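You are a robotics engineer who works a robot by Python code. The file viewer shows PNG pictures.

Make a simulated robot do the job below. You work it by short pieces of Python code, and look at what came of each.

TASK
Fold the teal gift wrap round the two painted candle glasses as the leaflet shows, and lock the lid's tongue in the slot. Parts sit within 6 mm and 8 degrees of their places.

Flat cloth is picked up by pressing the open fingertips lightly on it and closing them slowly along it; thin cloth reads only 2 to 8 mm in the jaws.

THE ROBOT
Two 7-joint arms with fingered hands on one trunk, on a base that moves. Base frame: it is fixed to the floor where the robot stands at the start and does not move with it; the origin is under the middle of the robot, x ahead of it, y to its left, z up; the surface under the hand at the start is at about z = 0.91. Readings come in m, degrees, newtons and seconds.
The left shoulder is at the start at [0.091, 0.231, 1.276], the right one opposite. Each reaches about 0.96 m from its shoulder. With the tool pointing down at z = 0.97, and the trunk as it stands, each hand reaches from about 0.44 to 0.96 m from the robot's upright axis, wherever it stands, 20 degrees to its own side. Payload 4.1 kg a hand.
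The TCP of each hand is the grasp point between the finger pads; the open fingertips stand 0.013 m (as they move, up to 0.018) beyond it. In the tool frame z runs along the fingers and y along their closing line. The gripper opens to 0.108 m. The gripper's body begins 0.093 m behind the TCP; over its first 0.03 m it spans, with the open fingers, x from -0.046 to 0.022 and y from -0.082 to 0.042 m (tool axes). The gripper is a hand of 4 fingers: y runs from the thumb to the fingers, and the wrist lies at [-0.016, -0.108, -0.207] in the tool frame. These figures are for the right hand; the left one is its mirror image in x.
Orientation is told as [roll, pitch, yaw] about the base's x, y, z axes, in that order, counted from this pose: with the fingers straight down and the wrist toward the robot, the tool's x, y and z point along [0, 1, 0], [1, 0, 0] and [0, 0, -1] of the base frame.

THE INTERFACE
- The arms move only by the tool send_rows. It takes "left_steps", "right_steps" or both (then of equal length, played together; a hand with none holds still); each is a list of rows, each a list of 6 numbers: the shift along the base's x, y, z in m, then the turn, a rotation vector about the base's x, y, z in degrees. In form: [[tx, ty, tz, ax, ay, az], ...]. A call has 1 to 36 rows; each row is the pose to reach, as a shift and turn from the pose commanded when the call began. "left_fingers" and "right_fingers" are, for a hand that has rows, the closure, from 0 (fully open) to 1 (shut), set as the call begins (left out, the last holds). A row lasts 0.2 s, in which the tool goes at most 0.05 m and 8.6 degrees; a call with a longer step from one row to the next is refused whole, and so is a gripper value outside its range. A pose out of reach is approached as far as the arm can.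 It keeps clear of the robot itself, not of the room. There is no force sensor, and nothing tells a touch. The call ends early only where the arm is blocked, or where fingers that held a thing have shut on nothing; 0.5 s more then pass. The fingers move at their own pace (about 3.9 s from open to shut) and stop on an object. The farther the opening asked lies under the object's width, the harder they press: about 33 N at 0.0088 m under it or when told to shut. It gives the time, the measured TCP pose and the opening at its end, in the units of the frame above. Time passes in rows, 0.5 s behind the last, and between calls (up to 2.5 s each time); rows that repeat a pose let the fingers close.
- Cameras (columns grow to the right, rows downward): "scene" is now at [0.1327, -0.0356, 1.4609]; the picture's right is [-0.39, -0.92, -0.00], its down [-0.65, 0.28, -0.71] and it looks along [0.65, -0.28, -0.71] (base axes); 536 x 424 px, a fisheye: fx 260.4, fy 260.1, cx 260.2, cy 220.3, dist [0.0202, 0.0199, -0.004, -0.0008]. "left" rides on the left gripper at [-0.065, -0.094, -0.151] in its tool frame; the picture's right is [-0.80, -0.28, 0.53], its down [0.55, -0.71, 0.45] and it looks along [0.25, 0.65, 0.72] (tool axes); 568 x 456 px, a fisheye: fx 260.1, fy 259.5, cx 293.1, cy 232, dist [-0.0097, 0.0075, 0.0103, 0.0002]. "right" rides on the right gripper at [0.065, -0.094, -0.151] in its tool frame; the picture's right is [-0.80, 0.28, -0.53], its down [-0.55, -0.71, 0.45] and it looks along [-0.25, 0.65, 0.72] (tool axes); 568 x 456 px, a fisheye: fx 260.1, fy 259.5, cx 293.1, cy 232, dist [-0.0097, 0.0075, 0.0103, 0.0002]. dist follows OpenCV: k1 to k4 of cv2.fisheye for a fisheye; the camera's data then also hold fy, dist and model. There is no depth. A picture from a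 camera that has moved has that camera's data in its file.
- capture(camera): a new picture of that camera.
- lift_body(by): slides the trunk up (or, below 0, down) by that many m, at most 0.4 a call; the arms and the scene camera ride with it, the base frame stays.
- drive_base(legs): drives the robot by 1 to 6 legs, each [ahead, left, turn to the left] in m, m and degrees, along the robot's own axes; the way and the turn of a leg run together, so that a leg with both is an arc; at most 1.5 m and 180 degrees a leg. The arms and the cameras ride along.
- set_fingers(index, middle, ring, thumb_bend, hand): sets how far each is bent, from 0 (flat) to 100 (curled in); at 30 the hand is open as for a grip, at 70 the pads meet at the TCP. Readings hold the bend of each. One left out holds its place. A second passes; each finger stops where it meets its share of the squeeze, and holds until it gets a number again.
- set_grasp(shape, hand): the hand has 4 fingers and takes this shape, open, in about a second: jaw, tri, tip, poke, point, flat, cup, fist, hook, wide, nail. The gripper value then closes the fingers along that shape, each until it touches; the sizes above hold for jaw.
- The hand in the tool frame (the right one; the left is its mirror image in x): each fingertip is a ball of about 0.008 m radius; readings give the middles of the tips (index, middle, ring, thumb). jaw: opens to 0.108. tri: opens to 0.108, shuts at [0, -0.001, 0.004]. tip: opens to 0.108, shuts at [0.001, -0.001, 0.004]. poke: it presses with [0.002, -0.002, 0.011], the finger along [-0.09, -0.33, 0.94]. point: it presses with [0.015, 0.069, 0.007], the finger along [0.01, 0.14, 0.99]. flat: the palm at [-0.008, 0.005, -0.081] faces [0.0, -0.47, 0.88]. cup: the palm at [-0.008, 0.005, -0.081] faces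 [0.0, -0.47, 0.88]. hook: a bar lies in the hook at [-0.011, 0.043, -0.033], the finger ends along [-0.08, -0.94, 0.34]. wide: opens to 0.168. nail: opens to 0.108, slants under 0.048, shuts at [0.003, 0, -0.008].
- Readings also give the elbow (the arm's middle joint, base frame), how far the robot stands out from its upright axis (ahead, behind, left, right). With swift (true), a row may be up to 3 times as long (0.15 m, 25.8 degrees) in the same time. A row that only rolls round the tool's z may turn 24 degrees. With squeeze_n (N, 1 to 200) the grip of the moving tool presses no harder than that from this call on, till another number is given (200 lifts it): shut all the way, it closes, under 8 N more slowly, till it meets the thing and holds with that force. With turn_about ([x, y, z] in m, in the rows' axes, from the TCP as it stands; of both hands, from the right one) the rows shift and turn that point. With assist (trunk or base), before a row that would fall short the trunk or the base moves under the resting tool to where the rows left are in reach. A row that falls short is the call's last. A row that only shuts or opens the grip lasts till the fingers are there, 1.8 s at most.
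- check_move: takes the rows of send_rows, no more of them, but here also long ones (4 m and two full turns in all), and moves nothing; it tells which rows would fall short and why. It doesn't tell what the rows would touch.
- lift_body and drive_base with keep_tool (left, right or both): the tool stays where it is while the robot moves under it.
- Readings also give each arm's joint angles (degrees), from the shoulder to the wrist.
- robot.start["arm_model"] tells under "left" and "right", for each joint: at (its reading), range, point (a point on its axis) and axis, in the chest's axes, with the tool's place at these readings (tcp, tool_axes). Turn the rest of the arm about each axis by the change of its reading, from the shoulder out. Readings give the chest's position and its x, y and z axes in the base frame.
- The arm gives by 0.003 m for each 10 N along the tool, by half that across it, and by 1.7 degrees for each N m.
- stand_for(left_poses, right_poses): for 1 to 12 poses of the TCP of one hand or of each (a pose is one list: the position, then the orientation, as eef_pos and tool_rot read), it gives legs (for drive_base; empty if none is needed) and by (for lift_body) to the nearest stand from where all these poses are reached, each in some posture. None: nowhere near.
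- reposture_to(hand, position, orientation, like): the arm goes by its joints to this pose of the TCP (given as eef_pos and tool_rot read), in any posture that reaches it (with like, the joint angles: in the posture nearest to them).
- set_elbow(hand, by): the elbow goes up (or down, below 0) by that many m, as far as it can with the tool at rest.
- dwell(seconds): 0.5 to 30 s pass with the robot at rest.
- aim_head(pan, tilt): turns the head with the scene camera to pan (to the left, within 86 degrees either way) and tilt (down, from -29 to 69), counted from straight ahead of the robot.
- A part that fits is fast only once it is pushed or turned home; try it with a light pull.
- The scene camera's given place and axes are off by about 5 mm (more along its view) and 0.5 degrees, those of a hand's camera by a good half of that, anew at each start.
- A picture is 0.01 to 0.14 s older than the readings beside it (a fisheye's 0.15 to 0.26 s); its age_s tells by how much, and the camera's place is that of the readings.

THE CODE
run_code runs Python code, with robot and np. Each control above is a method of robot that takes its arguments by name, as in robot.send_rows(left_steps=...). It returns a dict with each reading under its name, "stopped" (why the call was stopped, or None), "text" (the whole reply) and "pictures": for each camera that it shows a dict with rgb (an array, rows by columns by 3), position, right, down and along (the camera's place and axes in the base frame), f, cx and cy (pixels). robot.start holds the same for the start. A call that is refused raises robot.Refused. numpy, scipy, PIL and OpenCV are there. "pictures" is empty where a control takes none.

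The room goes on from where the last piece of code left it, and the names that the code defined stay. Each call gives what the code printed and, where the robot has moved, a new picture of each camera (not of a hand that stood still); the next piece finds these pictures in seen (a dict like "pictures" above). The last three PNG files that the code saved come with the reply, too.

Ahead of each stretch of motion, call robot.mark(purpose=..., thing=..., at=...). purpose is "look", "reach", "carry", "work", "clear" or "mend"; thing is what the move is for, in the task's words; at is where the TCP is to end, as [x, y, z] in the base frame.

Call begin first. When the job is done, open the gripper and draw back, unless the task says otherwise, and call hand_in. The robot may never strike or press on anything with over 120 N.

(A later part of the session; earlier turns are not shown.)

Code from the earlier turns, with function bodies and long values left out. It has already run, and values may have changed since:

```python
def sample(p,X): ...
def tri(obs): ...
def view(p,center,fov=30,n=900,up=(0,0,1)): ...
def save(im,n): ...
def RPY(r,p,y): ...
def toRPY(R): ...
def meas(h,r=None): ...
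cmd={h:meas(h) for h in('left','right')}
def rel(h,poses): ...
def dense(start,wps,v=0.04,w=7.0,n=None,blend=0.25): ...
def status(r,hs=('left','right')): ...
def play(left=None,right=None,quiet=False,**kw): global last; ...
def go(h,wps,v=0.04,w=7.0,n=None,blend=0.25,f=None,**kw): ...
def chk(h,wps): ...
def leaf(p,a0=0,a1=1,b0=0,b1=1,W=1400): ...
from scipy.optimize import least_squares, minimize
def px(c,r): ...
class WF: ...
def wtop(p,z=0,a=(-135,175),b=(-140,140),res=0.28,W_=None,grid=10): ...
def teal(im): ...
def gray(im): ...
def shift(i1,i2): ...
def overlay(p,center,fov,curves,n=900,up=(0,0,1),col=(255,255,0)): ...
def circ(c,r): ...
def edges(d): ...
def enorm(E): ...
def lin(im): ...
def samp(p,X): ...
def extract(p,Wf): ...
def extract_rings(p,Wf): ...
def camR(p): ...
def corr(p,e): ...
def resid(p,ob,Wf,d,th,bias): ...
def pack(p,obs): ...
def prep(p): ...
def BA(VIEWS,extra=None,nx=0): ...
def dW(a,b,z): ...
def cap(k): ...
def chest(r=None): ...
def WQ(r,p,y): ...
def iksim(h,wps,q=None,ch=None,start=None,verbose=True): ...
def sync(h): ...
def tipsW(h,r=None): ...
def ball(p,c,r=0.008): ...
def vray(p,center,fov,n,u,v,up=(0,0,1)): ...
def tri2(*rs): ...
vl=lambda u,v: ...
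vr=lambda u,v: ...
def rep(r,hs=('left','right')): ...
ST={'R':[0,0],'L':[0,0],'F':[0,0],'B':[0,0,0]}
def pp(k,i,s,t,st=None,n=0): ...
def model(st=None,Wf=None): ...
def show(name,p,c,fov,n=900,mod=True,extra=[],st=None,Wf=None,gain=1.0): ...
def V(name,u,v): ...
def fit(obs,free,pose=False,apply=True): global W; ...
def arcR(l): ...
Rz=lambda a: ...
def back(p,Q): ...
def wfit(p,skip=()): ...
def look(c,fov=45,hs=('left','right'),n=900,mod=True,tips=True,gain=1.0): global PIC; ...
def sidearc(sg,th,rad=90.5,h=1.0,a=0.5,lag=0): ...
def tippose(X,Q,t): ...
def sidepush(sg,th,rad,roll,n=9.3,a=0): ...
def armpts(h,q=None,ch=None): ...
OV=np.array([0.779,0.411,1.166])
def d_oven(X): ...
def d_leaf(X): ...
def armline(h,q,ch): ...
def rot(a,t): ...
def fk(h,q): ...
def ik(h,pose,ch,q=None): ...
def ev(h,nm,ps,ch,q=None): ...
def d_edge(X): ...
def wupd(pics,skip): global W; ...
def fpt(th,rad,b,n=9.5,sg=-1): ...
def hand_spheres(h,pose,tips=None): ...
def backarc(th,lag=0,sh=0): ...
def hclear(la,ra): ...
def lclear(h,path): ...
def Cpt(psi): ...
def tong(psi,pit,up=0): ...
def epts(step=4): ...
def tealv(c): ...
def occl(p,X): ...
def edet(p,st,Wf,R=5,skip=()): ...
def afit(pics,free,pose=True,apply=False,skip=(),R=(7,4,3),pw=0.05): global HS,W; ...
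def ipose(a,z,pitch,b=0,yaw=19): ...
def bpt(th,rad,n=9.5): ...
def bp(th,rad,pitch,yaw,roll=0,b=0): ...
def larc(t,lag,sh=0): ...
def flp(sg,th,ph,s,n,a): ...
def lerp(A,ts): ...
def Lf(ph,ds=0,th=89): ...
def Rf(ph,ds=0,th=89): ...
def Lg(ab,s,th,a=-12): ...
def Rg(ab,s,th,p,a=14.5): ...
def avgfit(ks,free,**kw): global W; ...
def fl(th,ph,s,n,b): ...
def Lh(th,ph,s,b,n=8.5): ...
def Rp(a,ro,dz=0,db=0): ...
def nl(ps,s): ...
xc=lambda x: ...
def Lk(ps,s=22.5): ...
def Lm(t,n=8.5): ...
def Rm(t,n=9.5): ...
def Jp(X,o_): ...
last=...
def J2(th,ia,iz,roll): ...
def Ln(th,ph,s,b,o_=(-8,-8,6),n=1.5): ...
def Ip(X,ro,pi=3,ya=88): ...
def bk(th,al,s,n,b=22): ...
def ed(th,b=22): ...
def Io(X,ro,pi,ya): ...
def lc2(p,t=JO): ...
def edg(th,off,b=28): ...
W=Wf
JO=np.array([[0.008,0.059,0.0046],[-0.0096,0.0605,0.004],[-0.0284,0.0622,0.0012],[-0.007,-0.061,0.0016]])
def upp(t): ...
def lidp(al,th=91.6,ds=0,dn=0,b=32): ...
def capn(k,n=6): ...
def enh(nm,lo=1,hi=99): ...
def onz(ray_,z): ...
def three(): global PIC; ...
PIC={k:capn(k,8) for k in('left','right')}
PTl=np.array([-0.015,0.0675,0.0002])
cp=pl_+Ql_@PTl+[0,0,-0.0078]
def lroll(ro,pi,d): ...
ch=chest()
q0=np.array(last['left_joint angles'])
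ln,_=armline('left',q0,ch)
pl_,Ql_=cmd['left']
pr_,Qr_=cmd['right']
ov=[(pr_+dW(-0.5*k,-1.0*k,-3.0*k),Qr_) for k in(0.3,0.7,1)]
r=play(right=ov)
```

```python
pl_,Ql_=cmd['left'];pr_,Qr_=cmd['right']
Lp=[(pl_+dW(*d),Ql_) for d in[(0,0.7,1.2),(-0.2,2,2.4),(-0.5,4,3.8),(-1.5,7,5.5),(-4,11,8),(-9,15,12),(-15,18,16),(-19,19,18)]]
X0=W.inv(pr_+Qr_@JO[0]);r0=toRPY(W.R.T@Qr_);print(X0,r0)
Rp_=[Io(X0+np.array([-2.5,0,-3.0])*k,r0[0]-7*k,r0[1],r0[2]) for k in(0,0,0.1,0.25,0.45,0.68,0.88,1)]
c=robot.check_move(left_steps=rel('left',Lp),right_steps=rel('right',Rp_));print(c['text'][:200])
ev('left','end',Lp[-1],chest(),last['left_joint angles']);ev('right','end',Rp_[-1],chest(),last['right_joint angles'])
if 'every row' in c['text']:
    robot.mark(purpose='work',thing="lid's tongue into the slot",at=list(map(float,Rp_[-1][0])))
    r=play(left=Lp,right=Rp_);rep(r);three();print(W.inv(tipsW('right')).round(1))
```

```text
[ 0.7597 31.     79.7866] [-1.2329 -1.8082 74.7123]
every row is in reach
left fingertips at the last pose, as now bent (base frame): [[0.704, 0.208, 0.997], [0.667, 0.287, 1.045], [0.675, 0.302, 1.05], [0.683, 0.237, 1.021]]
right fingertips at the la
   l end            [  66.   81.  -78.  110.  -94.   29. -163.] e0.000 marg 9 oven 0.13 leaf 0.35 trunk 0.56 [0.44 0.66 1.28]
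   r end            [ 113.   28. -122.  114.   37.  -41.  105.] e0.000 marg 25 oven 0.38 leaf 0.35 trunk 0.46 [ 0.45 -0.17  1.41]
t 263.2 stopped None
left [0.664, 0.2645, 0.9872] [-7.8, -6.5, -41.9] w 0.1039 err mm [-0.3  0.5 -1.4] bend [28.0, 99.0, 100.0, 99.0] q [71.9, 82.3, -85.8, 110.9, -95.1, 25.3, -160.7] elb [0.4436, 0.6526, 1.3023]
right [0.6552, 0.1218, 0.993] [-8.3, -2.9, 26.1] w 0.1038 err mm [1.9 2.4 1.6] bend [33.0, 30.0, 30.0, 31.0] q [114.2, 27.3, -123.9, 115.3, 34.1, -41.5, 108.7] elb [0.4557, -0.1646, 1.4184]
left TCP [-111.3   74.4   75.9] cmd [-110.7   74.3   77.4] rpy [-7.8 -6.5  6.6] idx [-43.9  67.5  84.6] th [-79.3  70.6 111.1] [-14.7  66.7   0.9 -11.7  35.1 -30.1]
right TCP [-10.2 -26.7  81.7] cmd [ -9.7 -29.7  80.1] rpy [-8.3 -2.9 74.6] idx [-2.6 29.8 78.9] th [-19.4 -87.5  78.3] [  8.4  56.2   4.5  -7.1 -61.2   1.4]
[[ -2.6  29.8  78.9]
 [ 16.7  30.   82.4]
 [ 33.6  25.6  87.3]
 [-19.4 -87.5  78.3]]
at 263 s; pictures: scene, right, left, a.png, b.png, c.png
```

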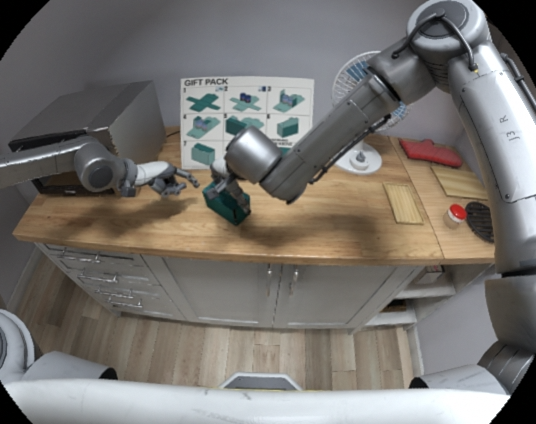

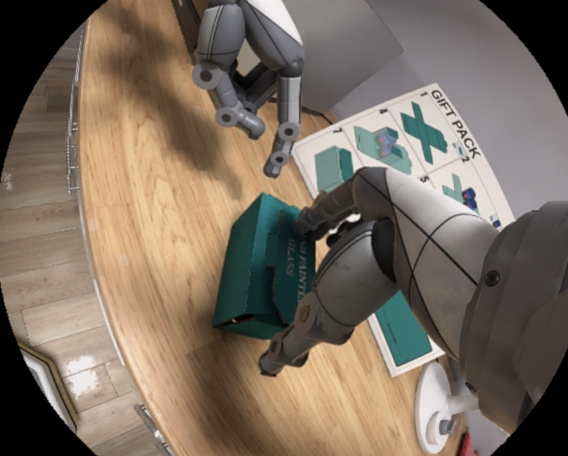

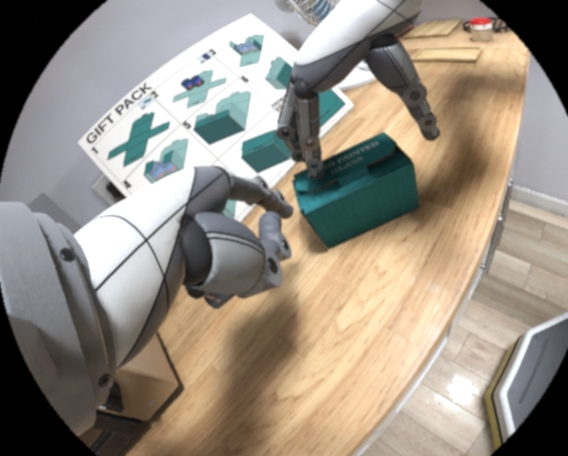

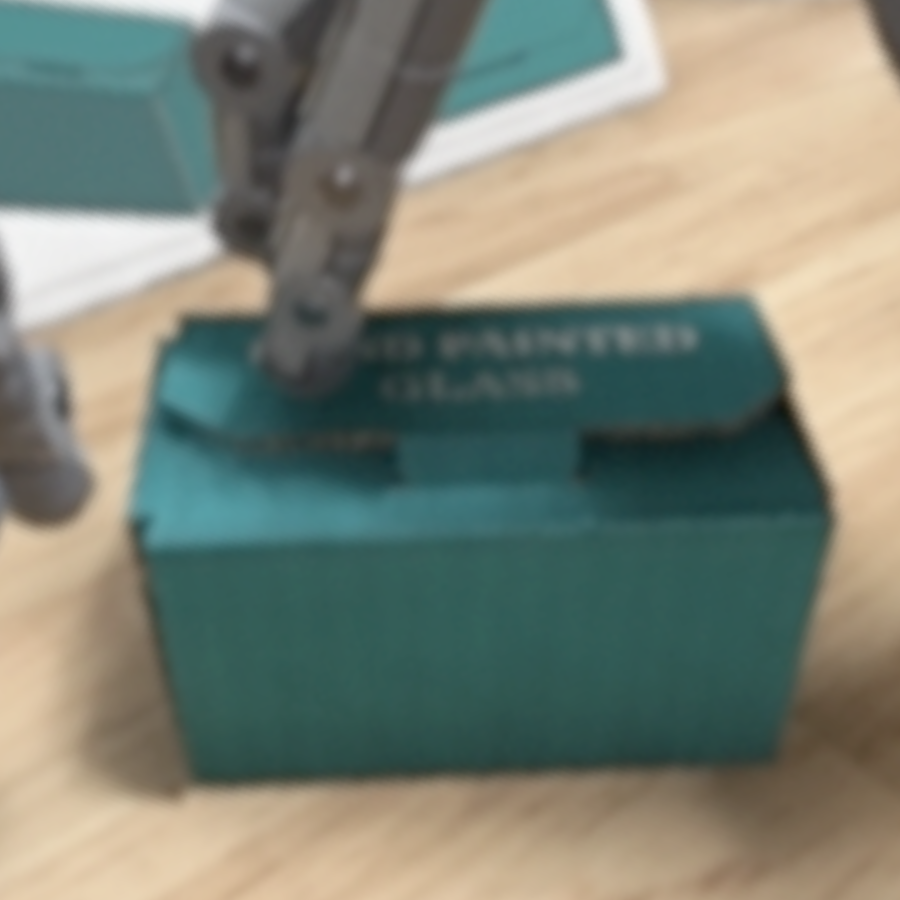

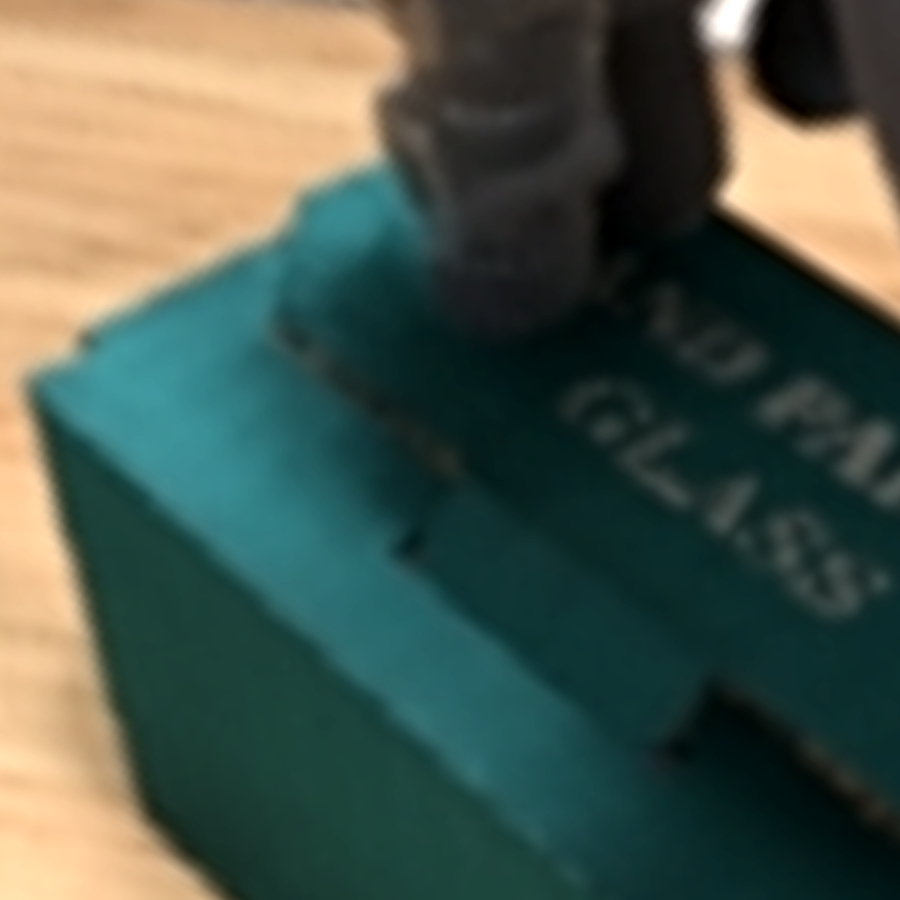

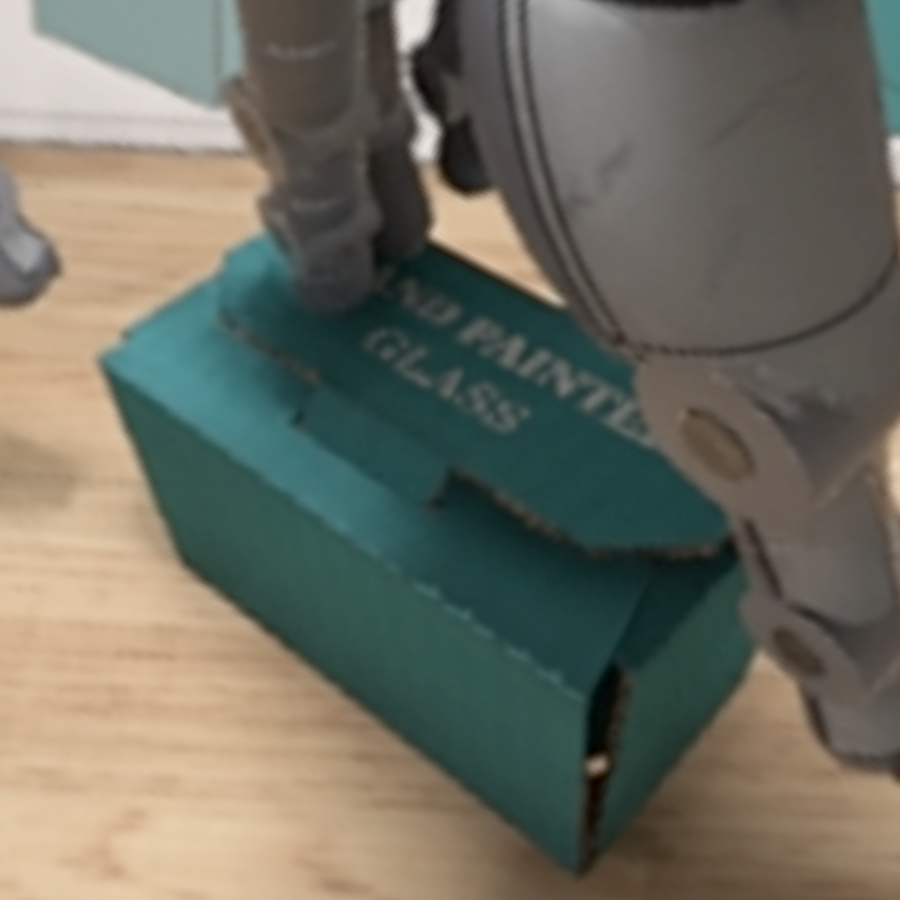

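```python
ST['B']=[91.6,82,80];ST['F']=[85,90]
oR=[(('F',0,68,56),(100,358)),(('F',0,68,-56),(585,697)),(('F',0,0,56),(183,563)),(('F',0,0,-56),(578,873)),(('B',1,45.4,41.6),(222,322)),(('B',1,45.4,-41.6),(588,551)),(('B',1,31.8,-56),(722,550)),(('B',1,45.4,-14.7),(452,471)),(('B',1,45.4,14.7),(320,381)),(('F',1,10,-16.3),(430,510)),(('F',1,10,16.3),(293,424)),(('R',0,65.5,-27.3),(618,667)),(('R',0,0,27.3),(755,655)),(('L',0,65.5,-27.3),(124,334))]
oL=[(('F',0,68,56),(148,551)),(('F',0,68,-56),(832,517)),(('F',0,0,56),(192,783)),(('F',0,0,-56),(778,761)),(('B',1,0,56),(182,321)),(('B',1,0,-56),(750,300)),(('B',1,45.4,41.6),(228,441)),(('B',1,45.4,-41.6),(735,424)),(('B',1,31.8,56),(160,401)),(('B',1,31.8,-56),(785,383)),(('B',1,45.4,14.7),(398,436)),(('B',1,45.4,-14.7),(580,432)),(('F',1,10,16.3),(392,490)),(('F',1,10,-16.3),(590,484)),(('L',0,65.5,-27.3),(132,524)),(('L',0,65.5,27.3),(165,343))]
fr_=[('F',0),('F',1),('B',0),('B',1),('L',0)]
fit([(m,V('c',*uv)) for m,uv in oR],fr_+[('R',0)],True,False)
fit([(m,V('a',*uv)) for m,uv in oL],fr_,True,False)
def fit2(oa,ob,free):
    # joint fit, each camera with its own small shift
    def un(x):
        st={k:list(v) for k,v in ST.items()}
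        for (k,i),a in zip(free,x): st[k][i]=float(a)
        n=len(free);return st,WF((W.c+dW(x[n],x[n+1],0))[:2],W.yaw+x[n+2],W.c[2]),dW(*x[n+3:n+6]),dW(0,0,x[n+6])
    def f(x):
        st,Wf,sb,sa=un(x)
        return np.concatenate([np.cross(Wf(pp(*m,st))-o-s_,d)*1000 for ob_,s_ in((oa,sa),(ob,sb)) for m,(o,d) in ob_]+[x[-4:]*0.1])
    s=least_squares(f,[ST[k][i]+.1 for k,i in free]+[.1]*7);print(dict(zip([k+str(i) for k,i in free],s.x.round(1).tolist())),s.x[len(free):].round(1),np.linalg.norm(s.fun[:-4].reshape(-1,3),axis=1).round(1));return un(s.x)
st,Wf,sb,sa=fit2([(m,V('c',*uv)) for m,uv in oR],[(m,V('a',*uv)) for m,uv in oL],fr_+[('R',0)])
ST.update(st);W=Wf
print('lid edge',pp('B',1,45.4,0),'hinge',pp('B',1,0,0),'slot',pp('F',1,10,0),pp('F',1,14.4,0),'free',pp('F',1,28.3,0));rep(last)
show('c',PIC['right'],(-8,-5,60),40,900,True,gain=1.5)
show('b',PIC['right'],(-18,-25,70),18,900,False,gain=2);enh('b')
S_=capn('scene',6);show('a',S_,(0,0,45),15,900,False,gain=1.8)
```

```text
[84.  94.6 92.  87.2 88.2 91.4 -0.2 -0.2  0.6] res [1.5 1.5 0.4 1.6 0.7 0.1 0.8 0.7 1.2 0.7 1.2 1.6 4.1 0.8]
[83.8 89.1 92.5 83.1 88.3  0.5 -0.9  0.3] res [1.3 1.5 1.4 0.7 1.9 1.1 1.2 0.1 0.9 2.3 0.2 0.9 0.2 0.2 0.7 1.2]
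{'F0': 83.9, 'F1': 88.4, 'B0': 92.4, 'B1': 83.7, 'L0': 87.4, 'R0': 91.3} [ 0.7  0.4  0.5 -2.4  1.5  2.3  2.3] [0.3 1.1 0.5 1.4 1.1 0.7 1.3 1.3 0.7 0.8 1.  1.1 4.7 0.8 0.7 0.8 1.  1.5 1.2 0.4 2.  0.8 0.9 1.5 0.6 1.1 0.2 0.4 0.5 0.9]
lid edge [-18.9221   0.      73.4747] hinge [26.3695  0.     70.3392] slot [-26.6192   0.      68.6512] [-22.2586   0.      69.2393] free [-8.4834  0.     71.0972]
left TCP [-111.4   75.    75.9] cmd [-110.8   74.8   77.4] rpy [-7.8 -6.5  6.2] idx [-44.1  67.5  84.6] th [-79.5  70.9 111.1] [-14.7  66.7   0.9 -11.7  35.1 -30.1]
right TCP [-11.1 -27.   81.7] cmd [-10.7 -30.   80.1] rpy [-8.3 -2.9 74.2] idx [-3.1 29.4 78.9] th [-20.9 -87.7  78.3] [  8.4  56.2   4.5  -7.1 -61.2   1.4]
at 263 s; pictures: c.png, b.png, a.png
```

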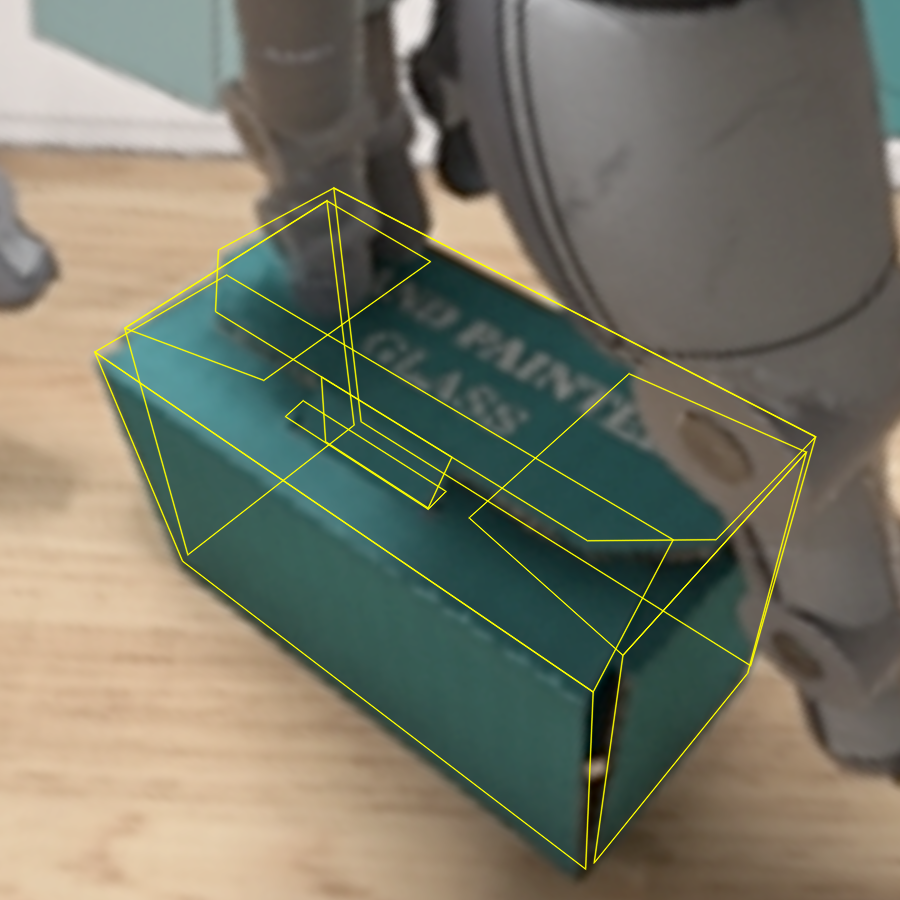

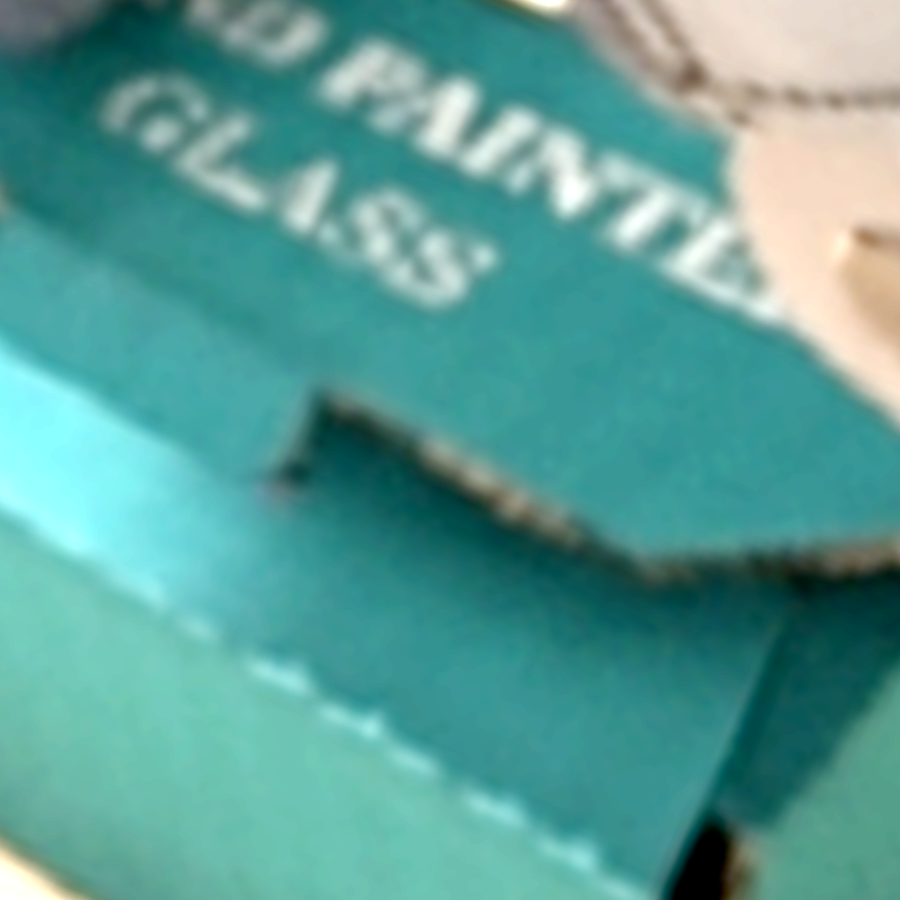

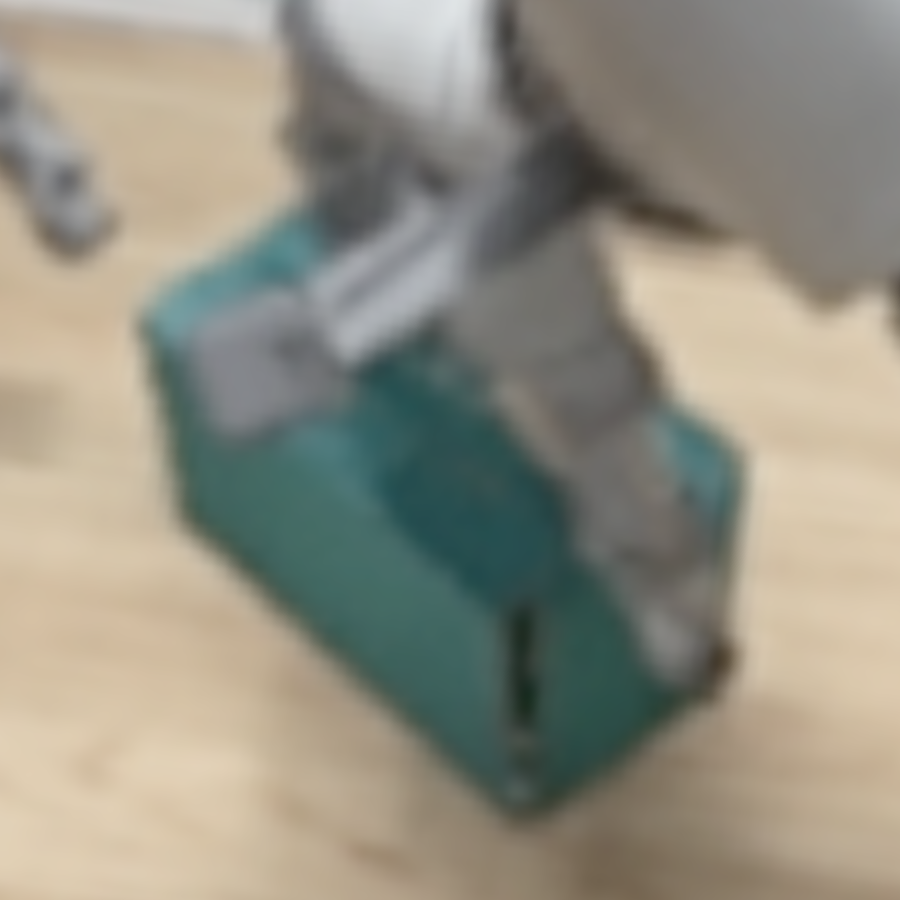

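```python
Ql_=cmd['left'][1];PTl=np.array([-0.0147,0.0667,0.0009])
def Lq(X,Q=None): return tippose(X,Ql_ if Q is None else Q,PTl)
Lp=[Lq(X) for X in[(-47,65,83),(-52,57,77),(-53,46,68),(-50.5,38,63),(-47.5,35,61.5),(-45,35,61.5),(-43,35,61.5),(-41.3,35,61.5),(-40.3,35,61.5)]]
c=robot.check_move(left_steps=rel('left',Lp));print(c['text'][:40],hclear(Lp,[cmd['right']]))
ev('left','end',Lp[-1],chest(),last['left_joint angles'])
if 'every row' in c['text']:
    robot.mark(purpose='work',thing='front wall of the teal gift wrap',at=list(map(float,Lp[-1][0])))
    r=play(left=Lp);rep(r);three()
```

```text
every row is in reach
left fingertips at [24. 23. 21. 18. 14. 12. 10.  8.  7.]
   l end            [  66.   78.  -78.  114. -107.   30. -149.] e0.000 marg 23 oven 0.15 leaf 0.36 trunk 0.53 [0.46 0.65 1.27]
t 265.4 stopped None
left [0.6433, 0.2409, 0.9641] [-7.8, -6.5, -41.9] w 0.1039 err mm [ 0.7  0.7 -0.5] bend [29.0, 99.0, 100.0, 99.0] q [71.5, 79.1, -85.5, 114.8, -109.8, 26.8, -144.9] elb [0.4565, 0.6393, 1.2929]
left TCP [-107.7   43.8   52.8] cmd [-107.7   42.8   53.4] rpy [-7.8 -6.5  6.2] idx [-41.3  36.3  60.8] th [-75.7  39.7  88. ] [-14.5  65.7   1.4 -11.7  35.1 -30.1]
right TCP [-10.3 -27.7  81.5] cmd [-10.7 -30.   80.1] rpy [-8.4 -2.7 74.5] idx [-2.2 25.8 78.6] th [-19.7 -88.5  78.3] [  7.2  53.5   4.5  -7.1 -61.2   1.4]
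at 265 s; pictures: scene, left, a.png, b.png, c.png
```

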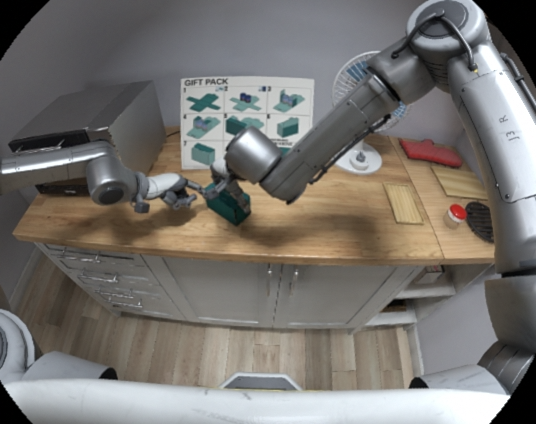

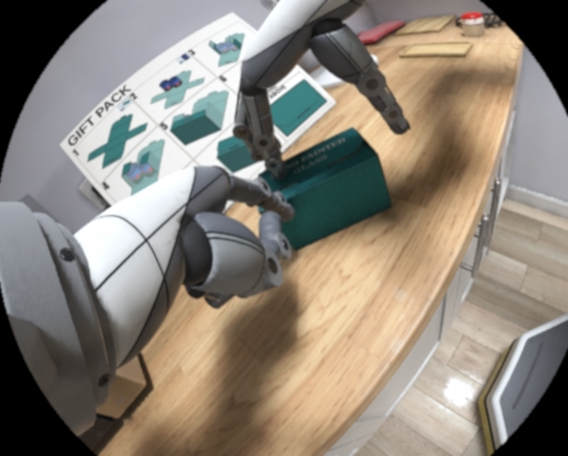

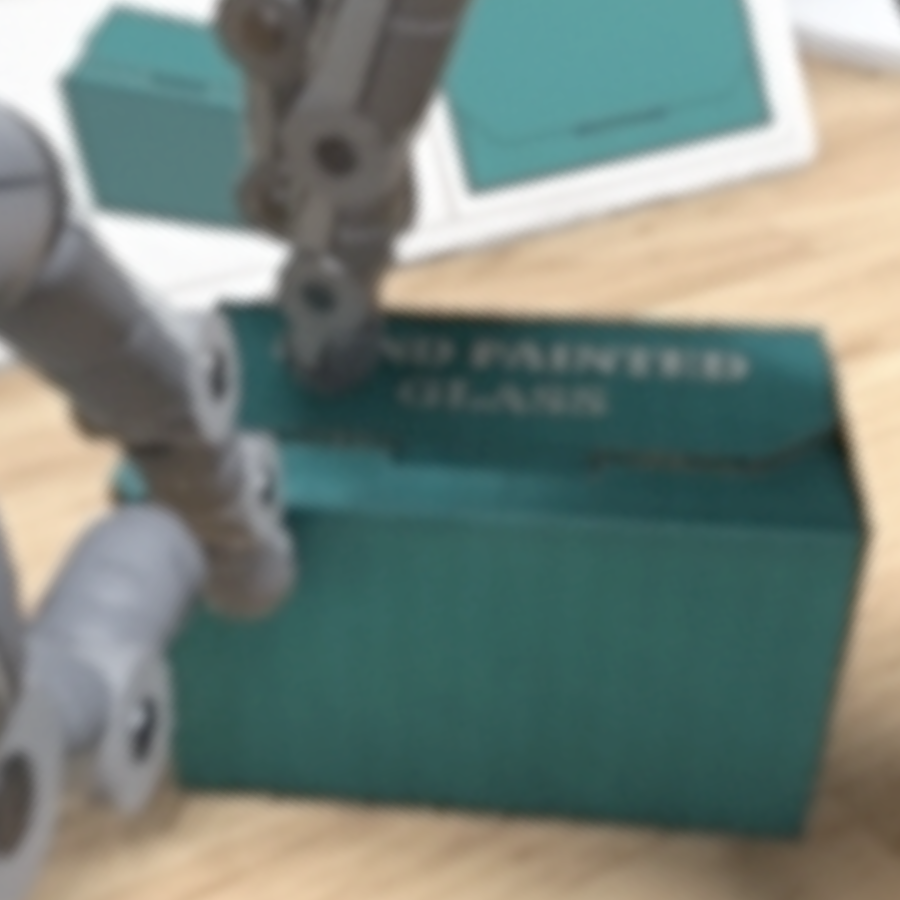

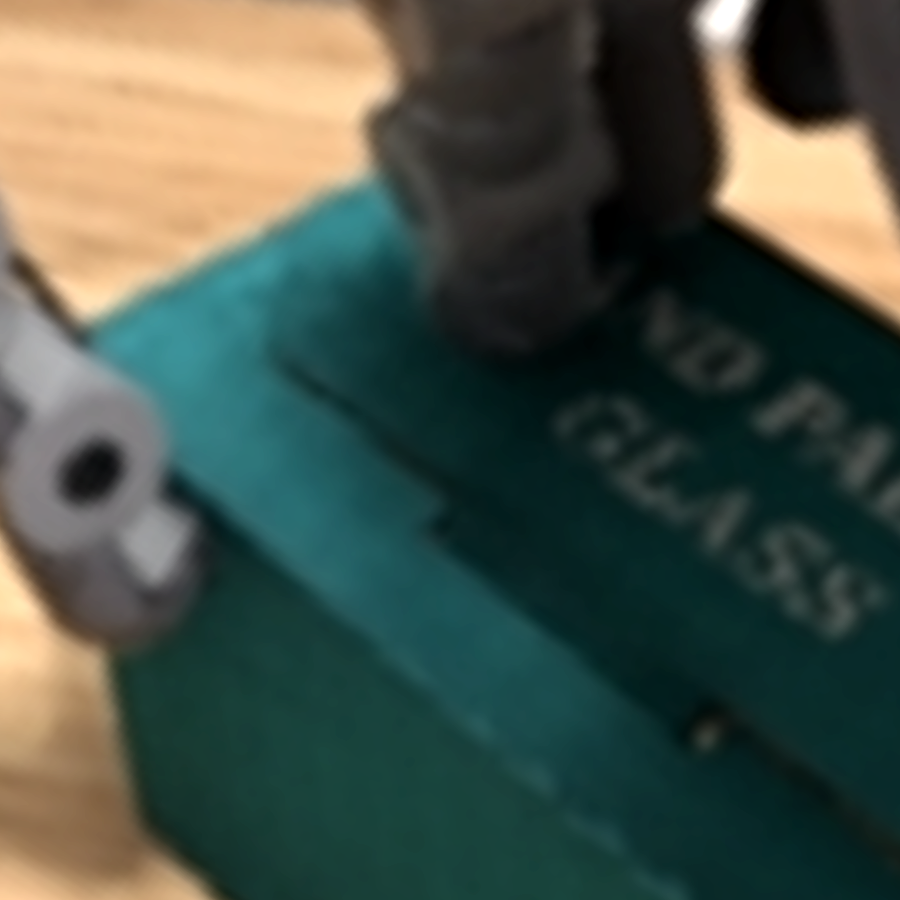

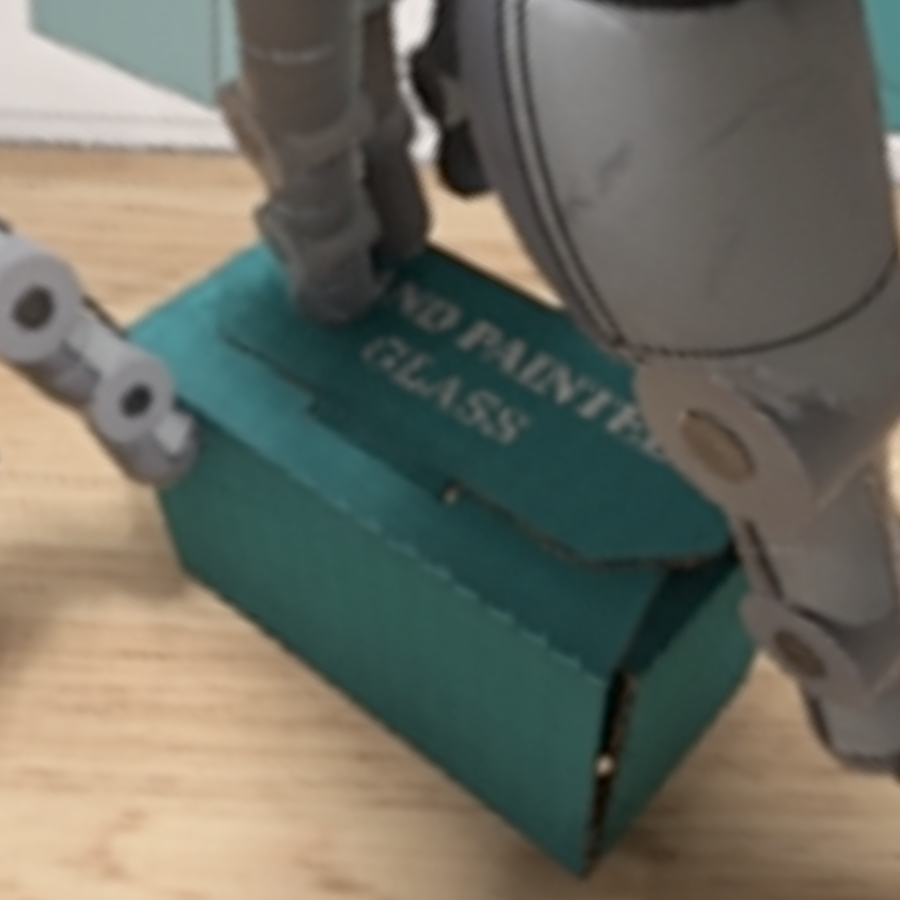

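```python
pl_,Ql_=cmd['left'];pr_,Qr_=cmd['right']
Lp=[(pl_+dW(a,0,0),Ql_) for a in(0.6,1.2,1.6,1.6,1.6,1.6)]
Rp_=[(pr_+dW(0,0,-z),Qr_) for z in(0,0.4,1.2,2.4,3.4,4)]
robot.mark(purpose='work',thing="lid's tongue home in the slot",at=list(map(float,Rp_[-1][0])))
r=play(left=Lp,right=Rp_);rep(r);three();print(W.inv(tipsW('right')).round(1))
```

```text
t 266.6 stopped None
left [0.6434, 0.2399, 0.9632] [-7.8, -6.4, -42.2] w 0.1039 err mm [-0.2  0.9 -1.4] bend [29.0, 99.0, 100.0, 99.0] q [71.5, 78.8, -85.7, 114.3, -109.2, 26.7, -145.6] elb [0.4579, 0.6416, 1.2906]
right [0.6545, 0.1199, 0.9923] [-8.4, -3.3, 26.3] w 0.1037 err mm [1.2 0.5 4.9] bend [34.0, 30.0, 30.0, 31.0] q [113.6, 27.4, -123.8, 115.2, 33.0, -41.7, 108.7] elb [0.4497, -0.1696, 1.4142]
left TCP [-106.9   43.2   51.9] cmd [-106.1   42.8   53.4] rpy [-7.8 -6.4  5.9] idx [-40.2  34.7  61.6] th [-74.9  38.9  87.1] [-15.4  66.1  -0.2 -11.7  35.1 -30.1]
right TCP [-10.2 -28.8  81. ] cmd [-10.7 -30.   76.1] rpy [-8.4 -3.3 74.4] idx [-1.9 24.7 78.6] th [-19.7 -89.5  77.2] [  7.2  53.5   4.5  -7.1 -61.2   1.4]
[[ -1.9  24.7  78.6]
 [ 16.9  27.8  82.2]
 [ 33.8  23.3  87.1]
 [-19.7 -89.5  77.2]]
at 267 s; pictures: scene, a.png, b.png, c.png
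```

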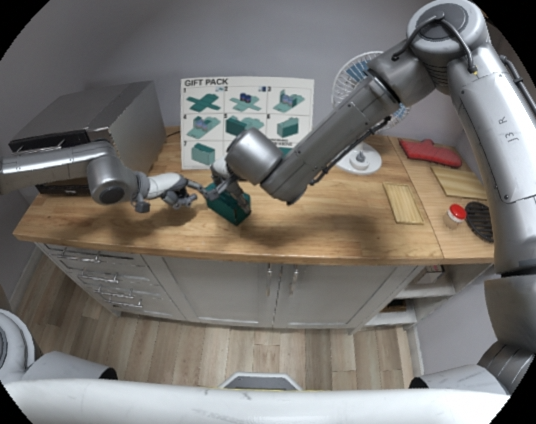

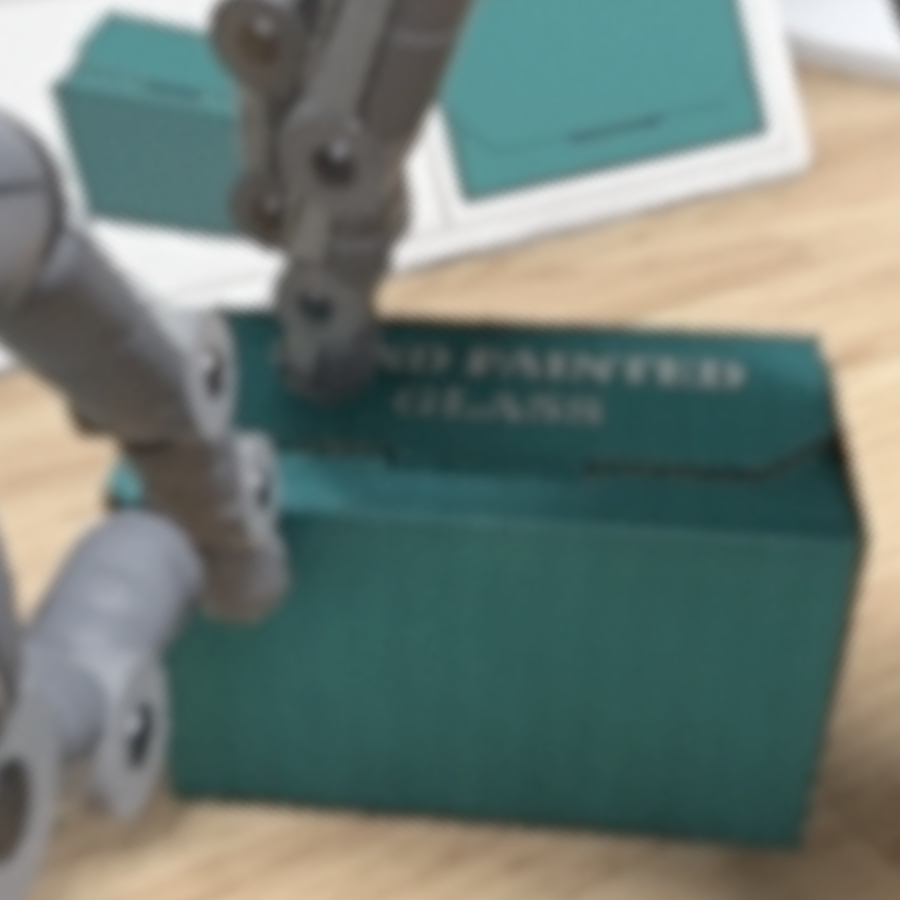

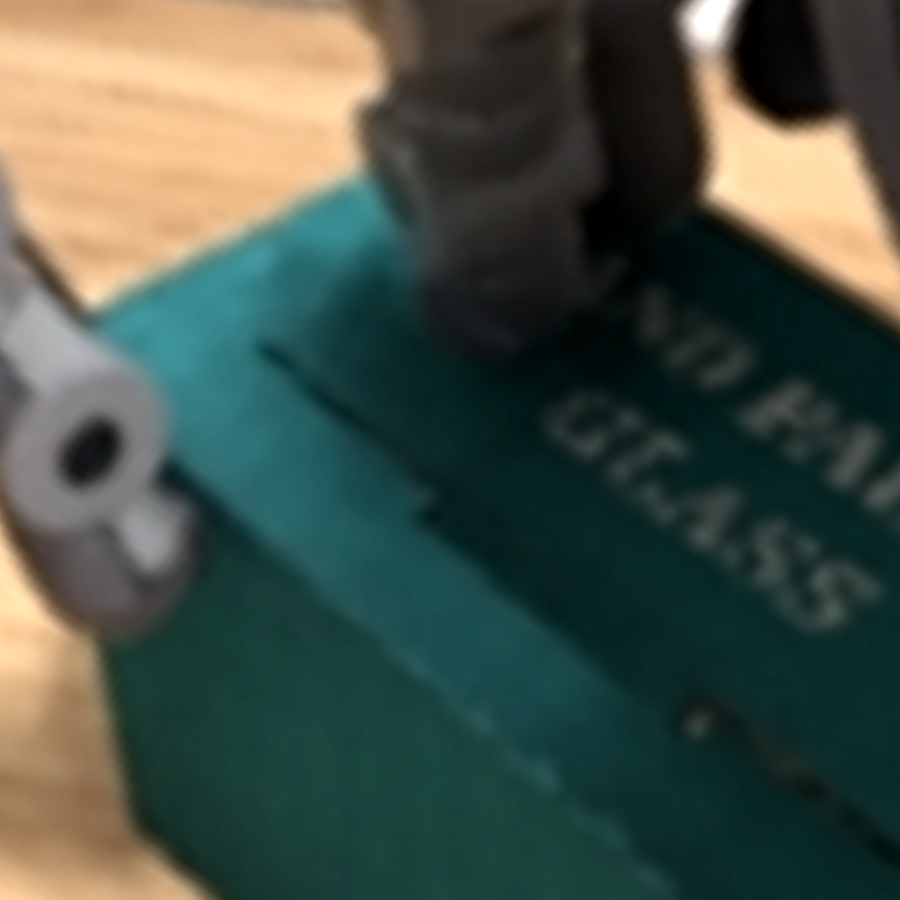

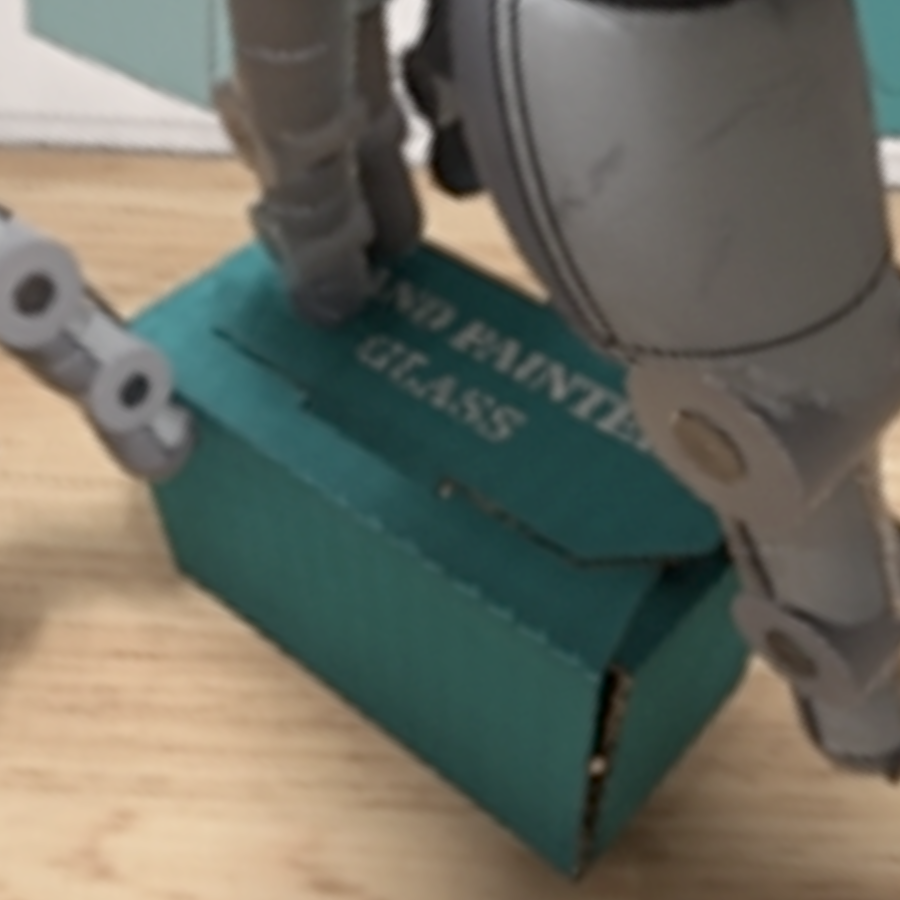

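```python
PIC_pressed=PIC
pr_,Qr_=cmd['right']
Rp_=[(pr_+dW(0,0,z),Qr_) for z in(2,5,8,10.5,12)]
robot.mark(purpose='clear',thing='lid of the teal gift wrap',at=list(map(float,Rp_[-1][0])))
r=play(right=Rp_);rep(r);three();print(W.inv(tipsW('right')).round(1))
```

```text
t 268.1 stopped None
right [0.6529, 0.1195, 0.9984] [-8.4, -2.0, 26.6] w 0.1036 err mm [-0.4  0.1 -1. ] bend [32.0, 30.0, 30.0, 31.0] q [115.7, 27.1, -124.6, 115.4, 35.5, -40.0, 108.1] elb [0.4496, -0.159, 1.4291]
left TCP [-105.2   43.6   52.3] cmd [-106.1   42.8   53.4] rpy [-7.9 -6.4  6.1] idx [-31.9  36.9  64.3] th [-73.2  39.5  87.5] [-14.8  73.1  -1.8 -11.7  35.1 -30.1]
right TCP [-11.  -30.2  87.1] cmd [-10.7 -30.   88.1] rpy [-8.4 -2.  74.7] idx [-3.2 30.  84.4] th [-20.2 -91.1  84.7] [  9.1  60.    3.5  -7.1 -61.2   1.4]
[[ -3.2  30.   84.4]
 [ 15.9  26.5  86.9]
 [ 32.8  22.1  91.8]
 [-20.2 -91.1  84.7]]
at 268 s; pictures: scene, right, left, a.png, b.png, c.png
```

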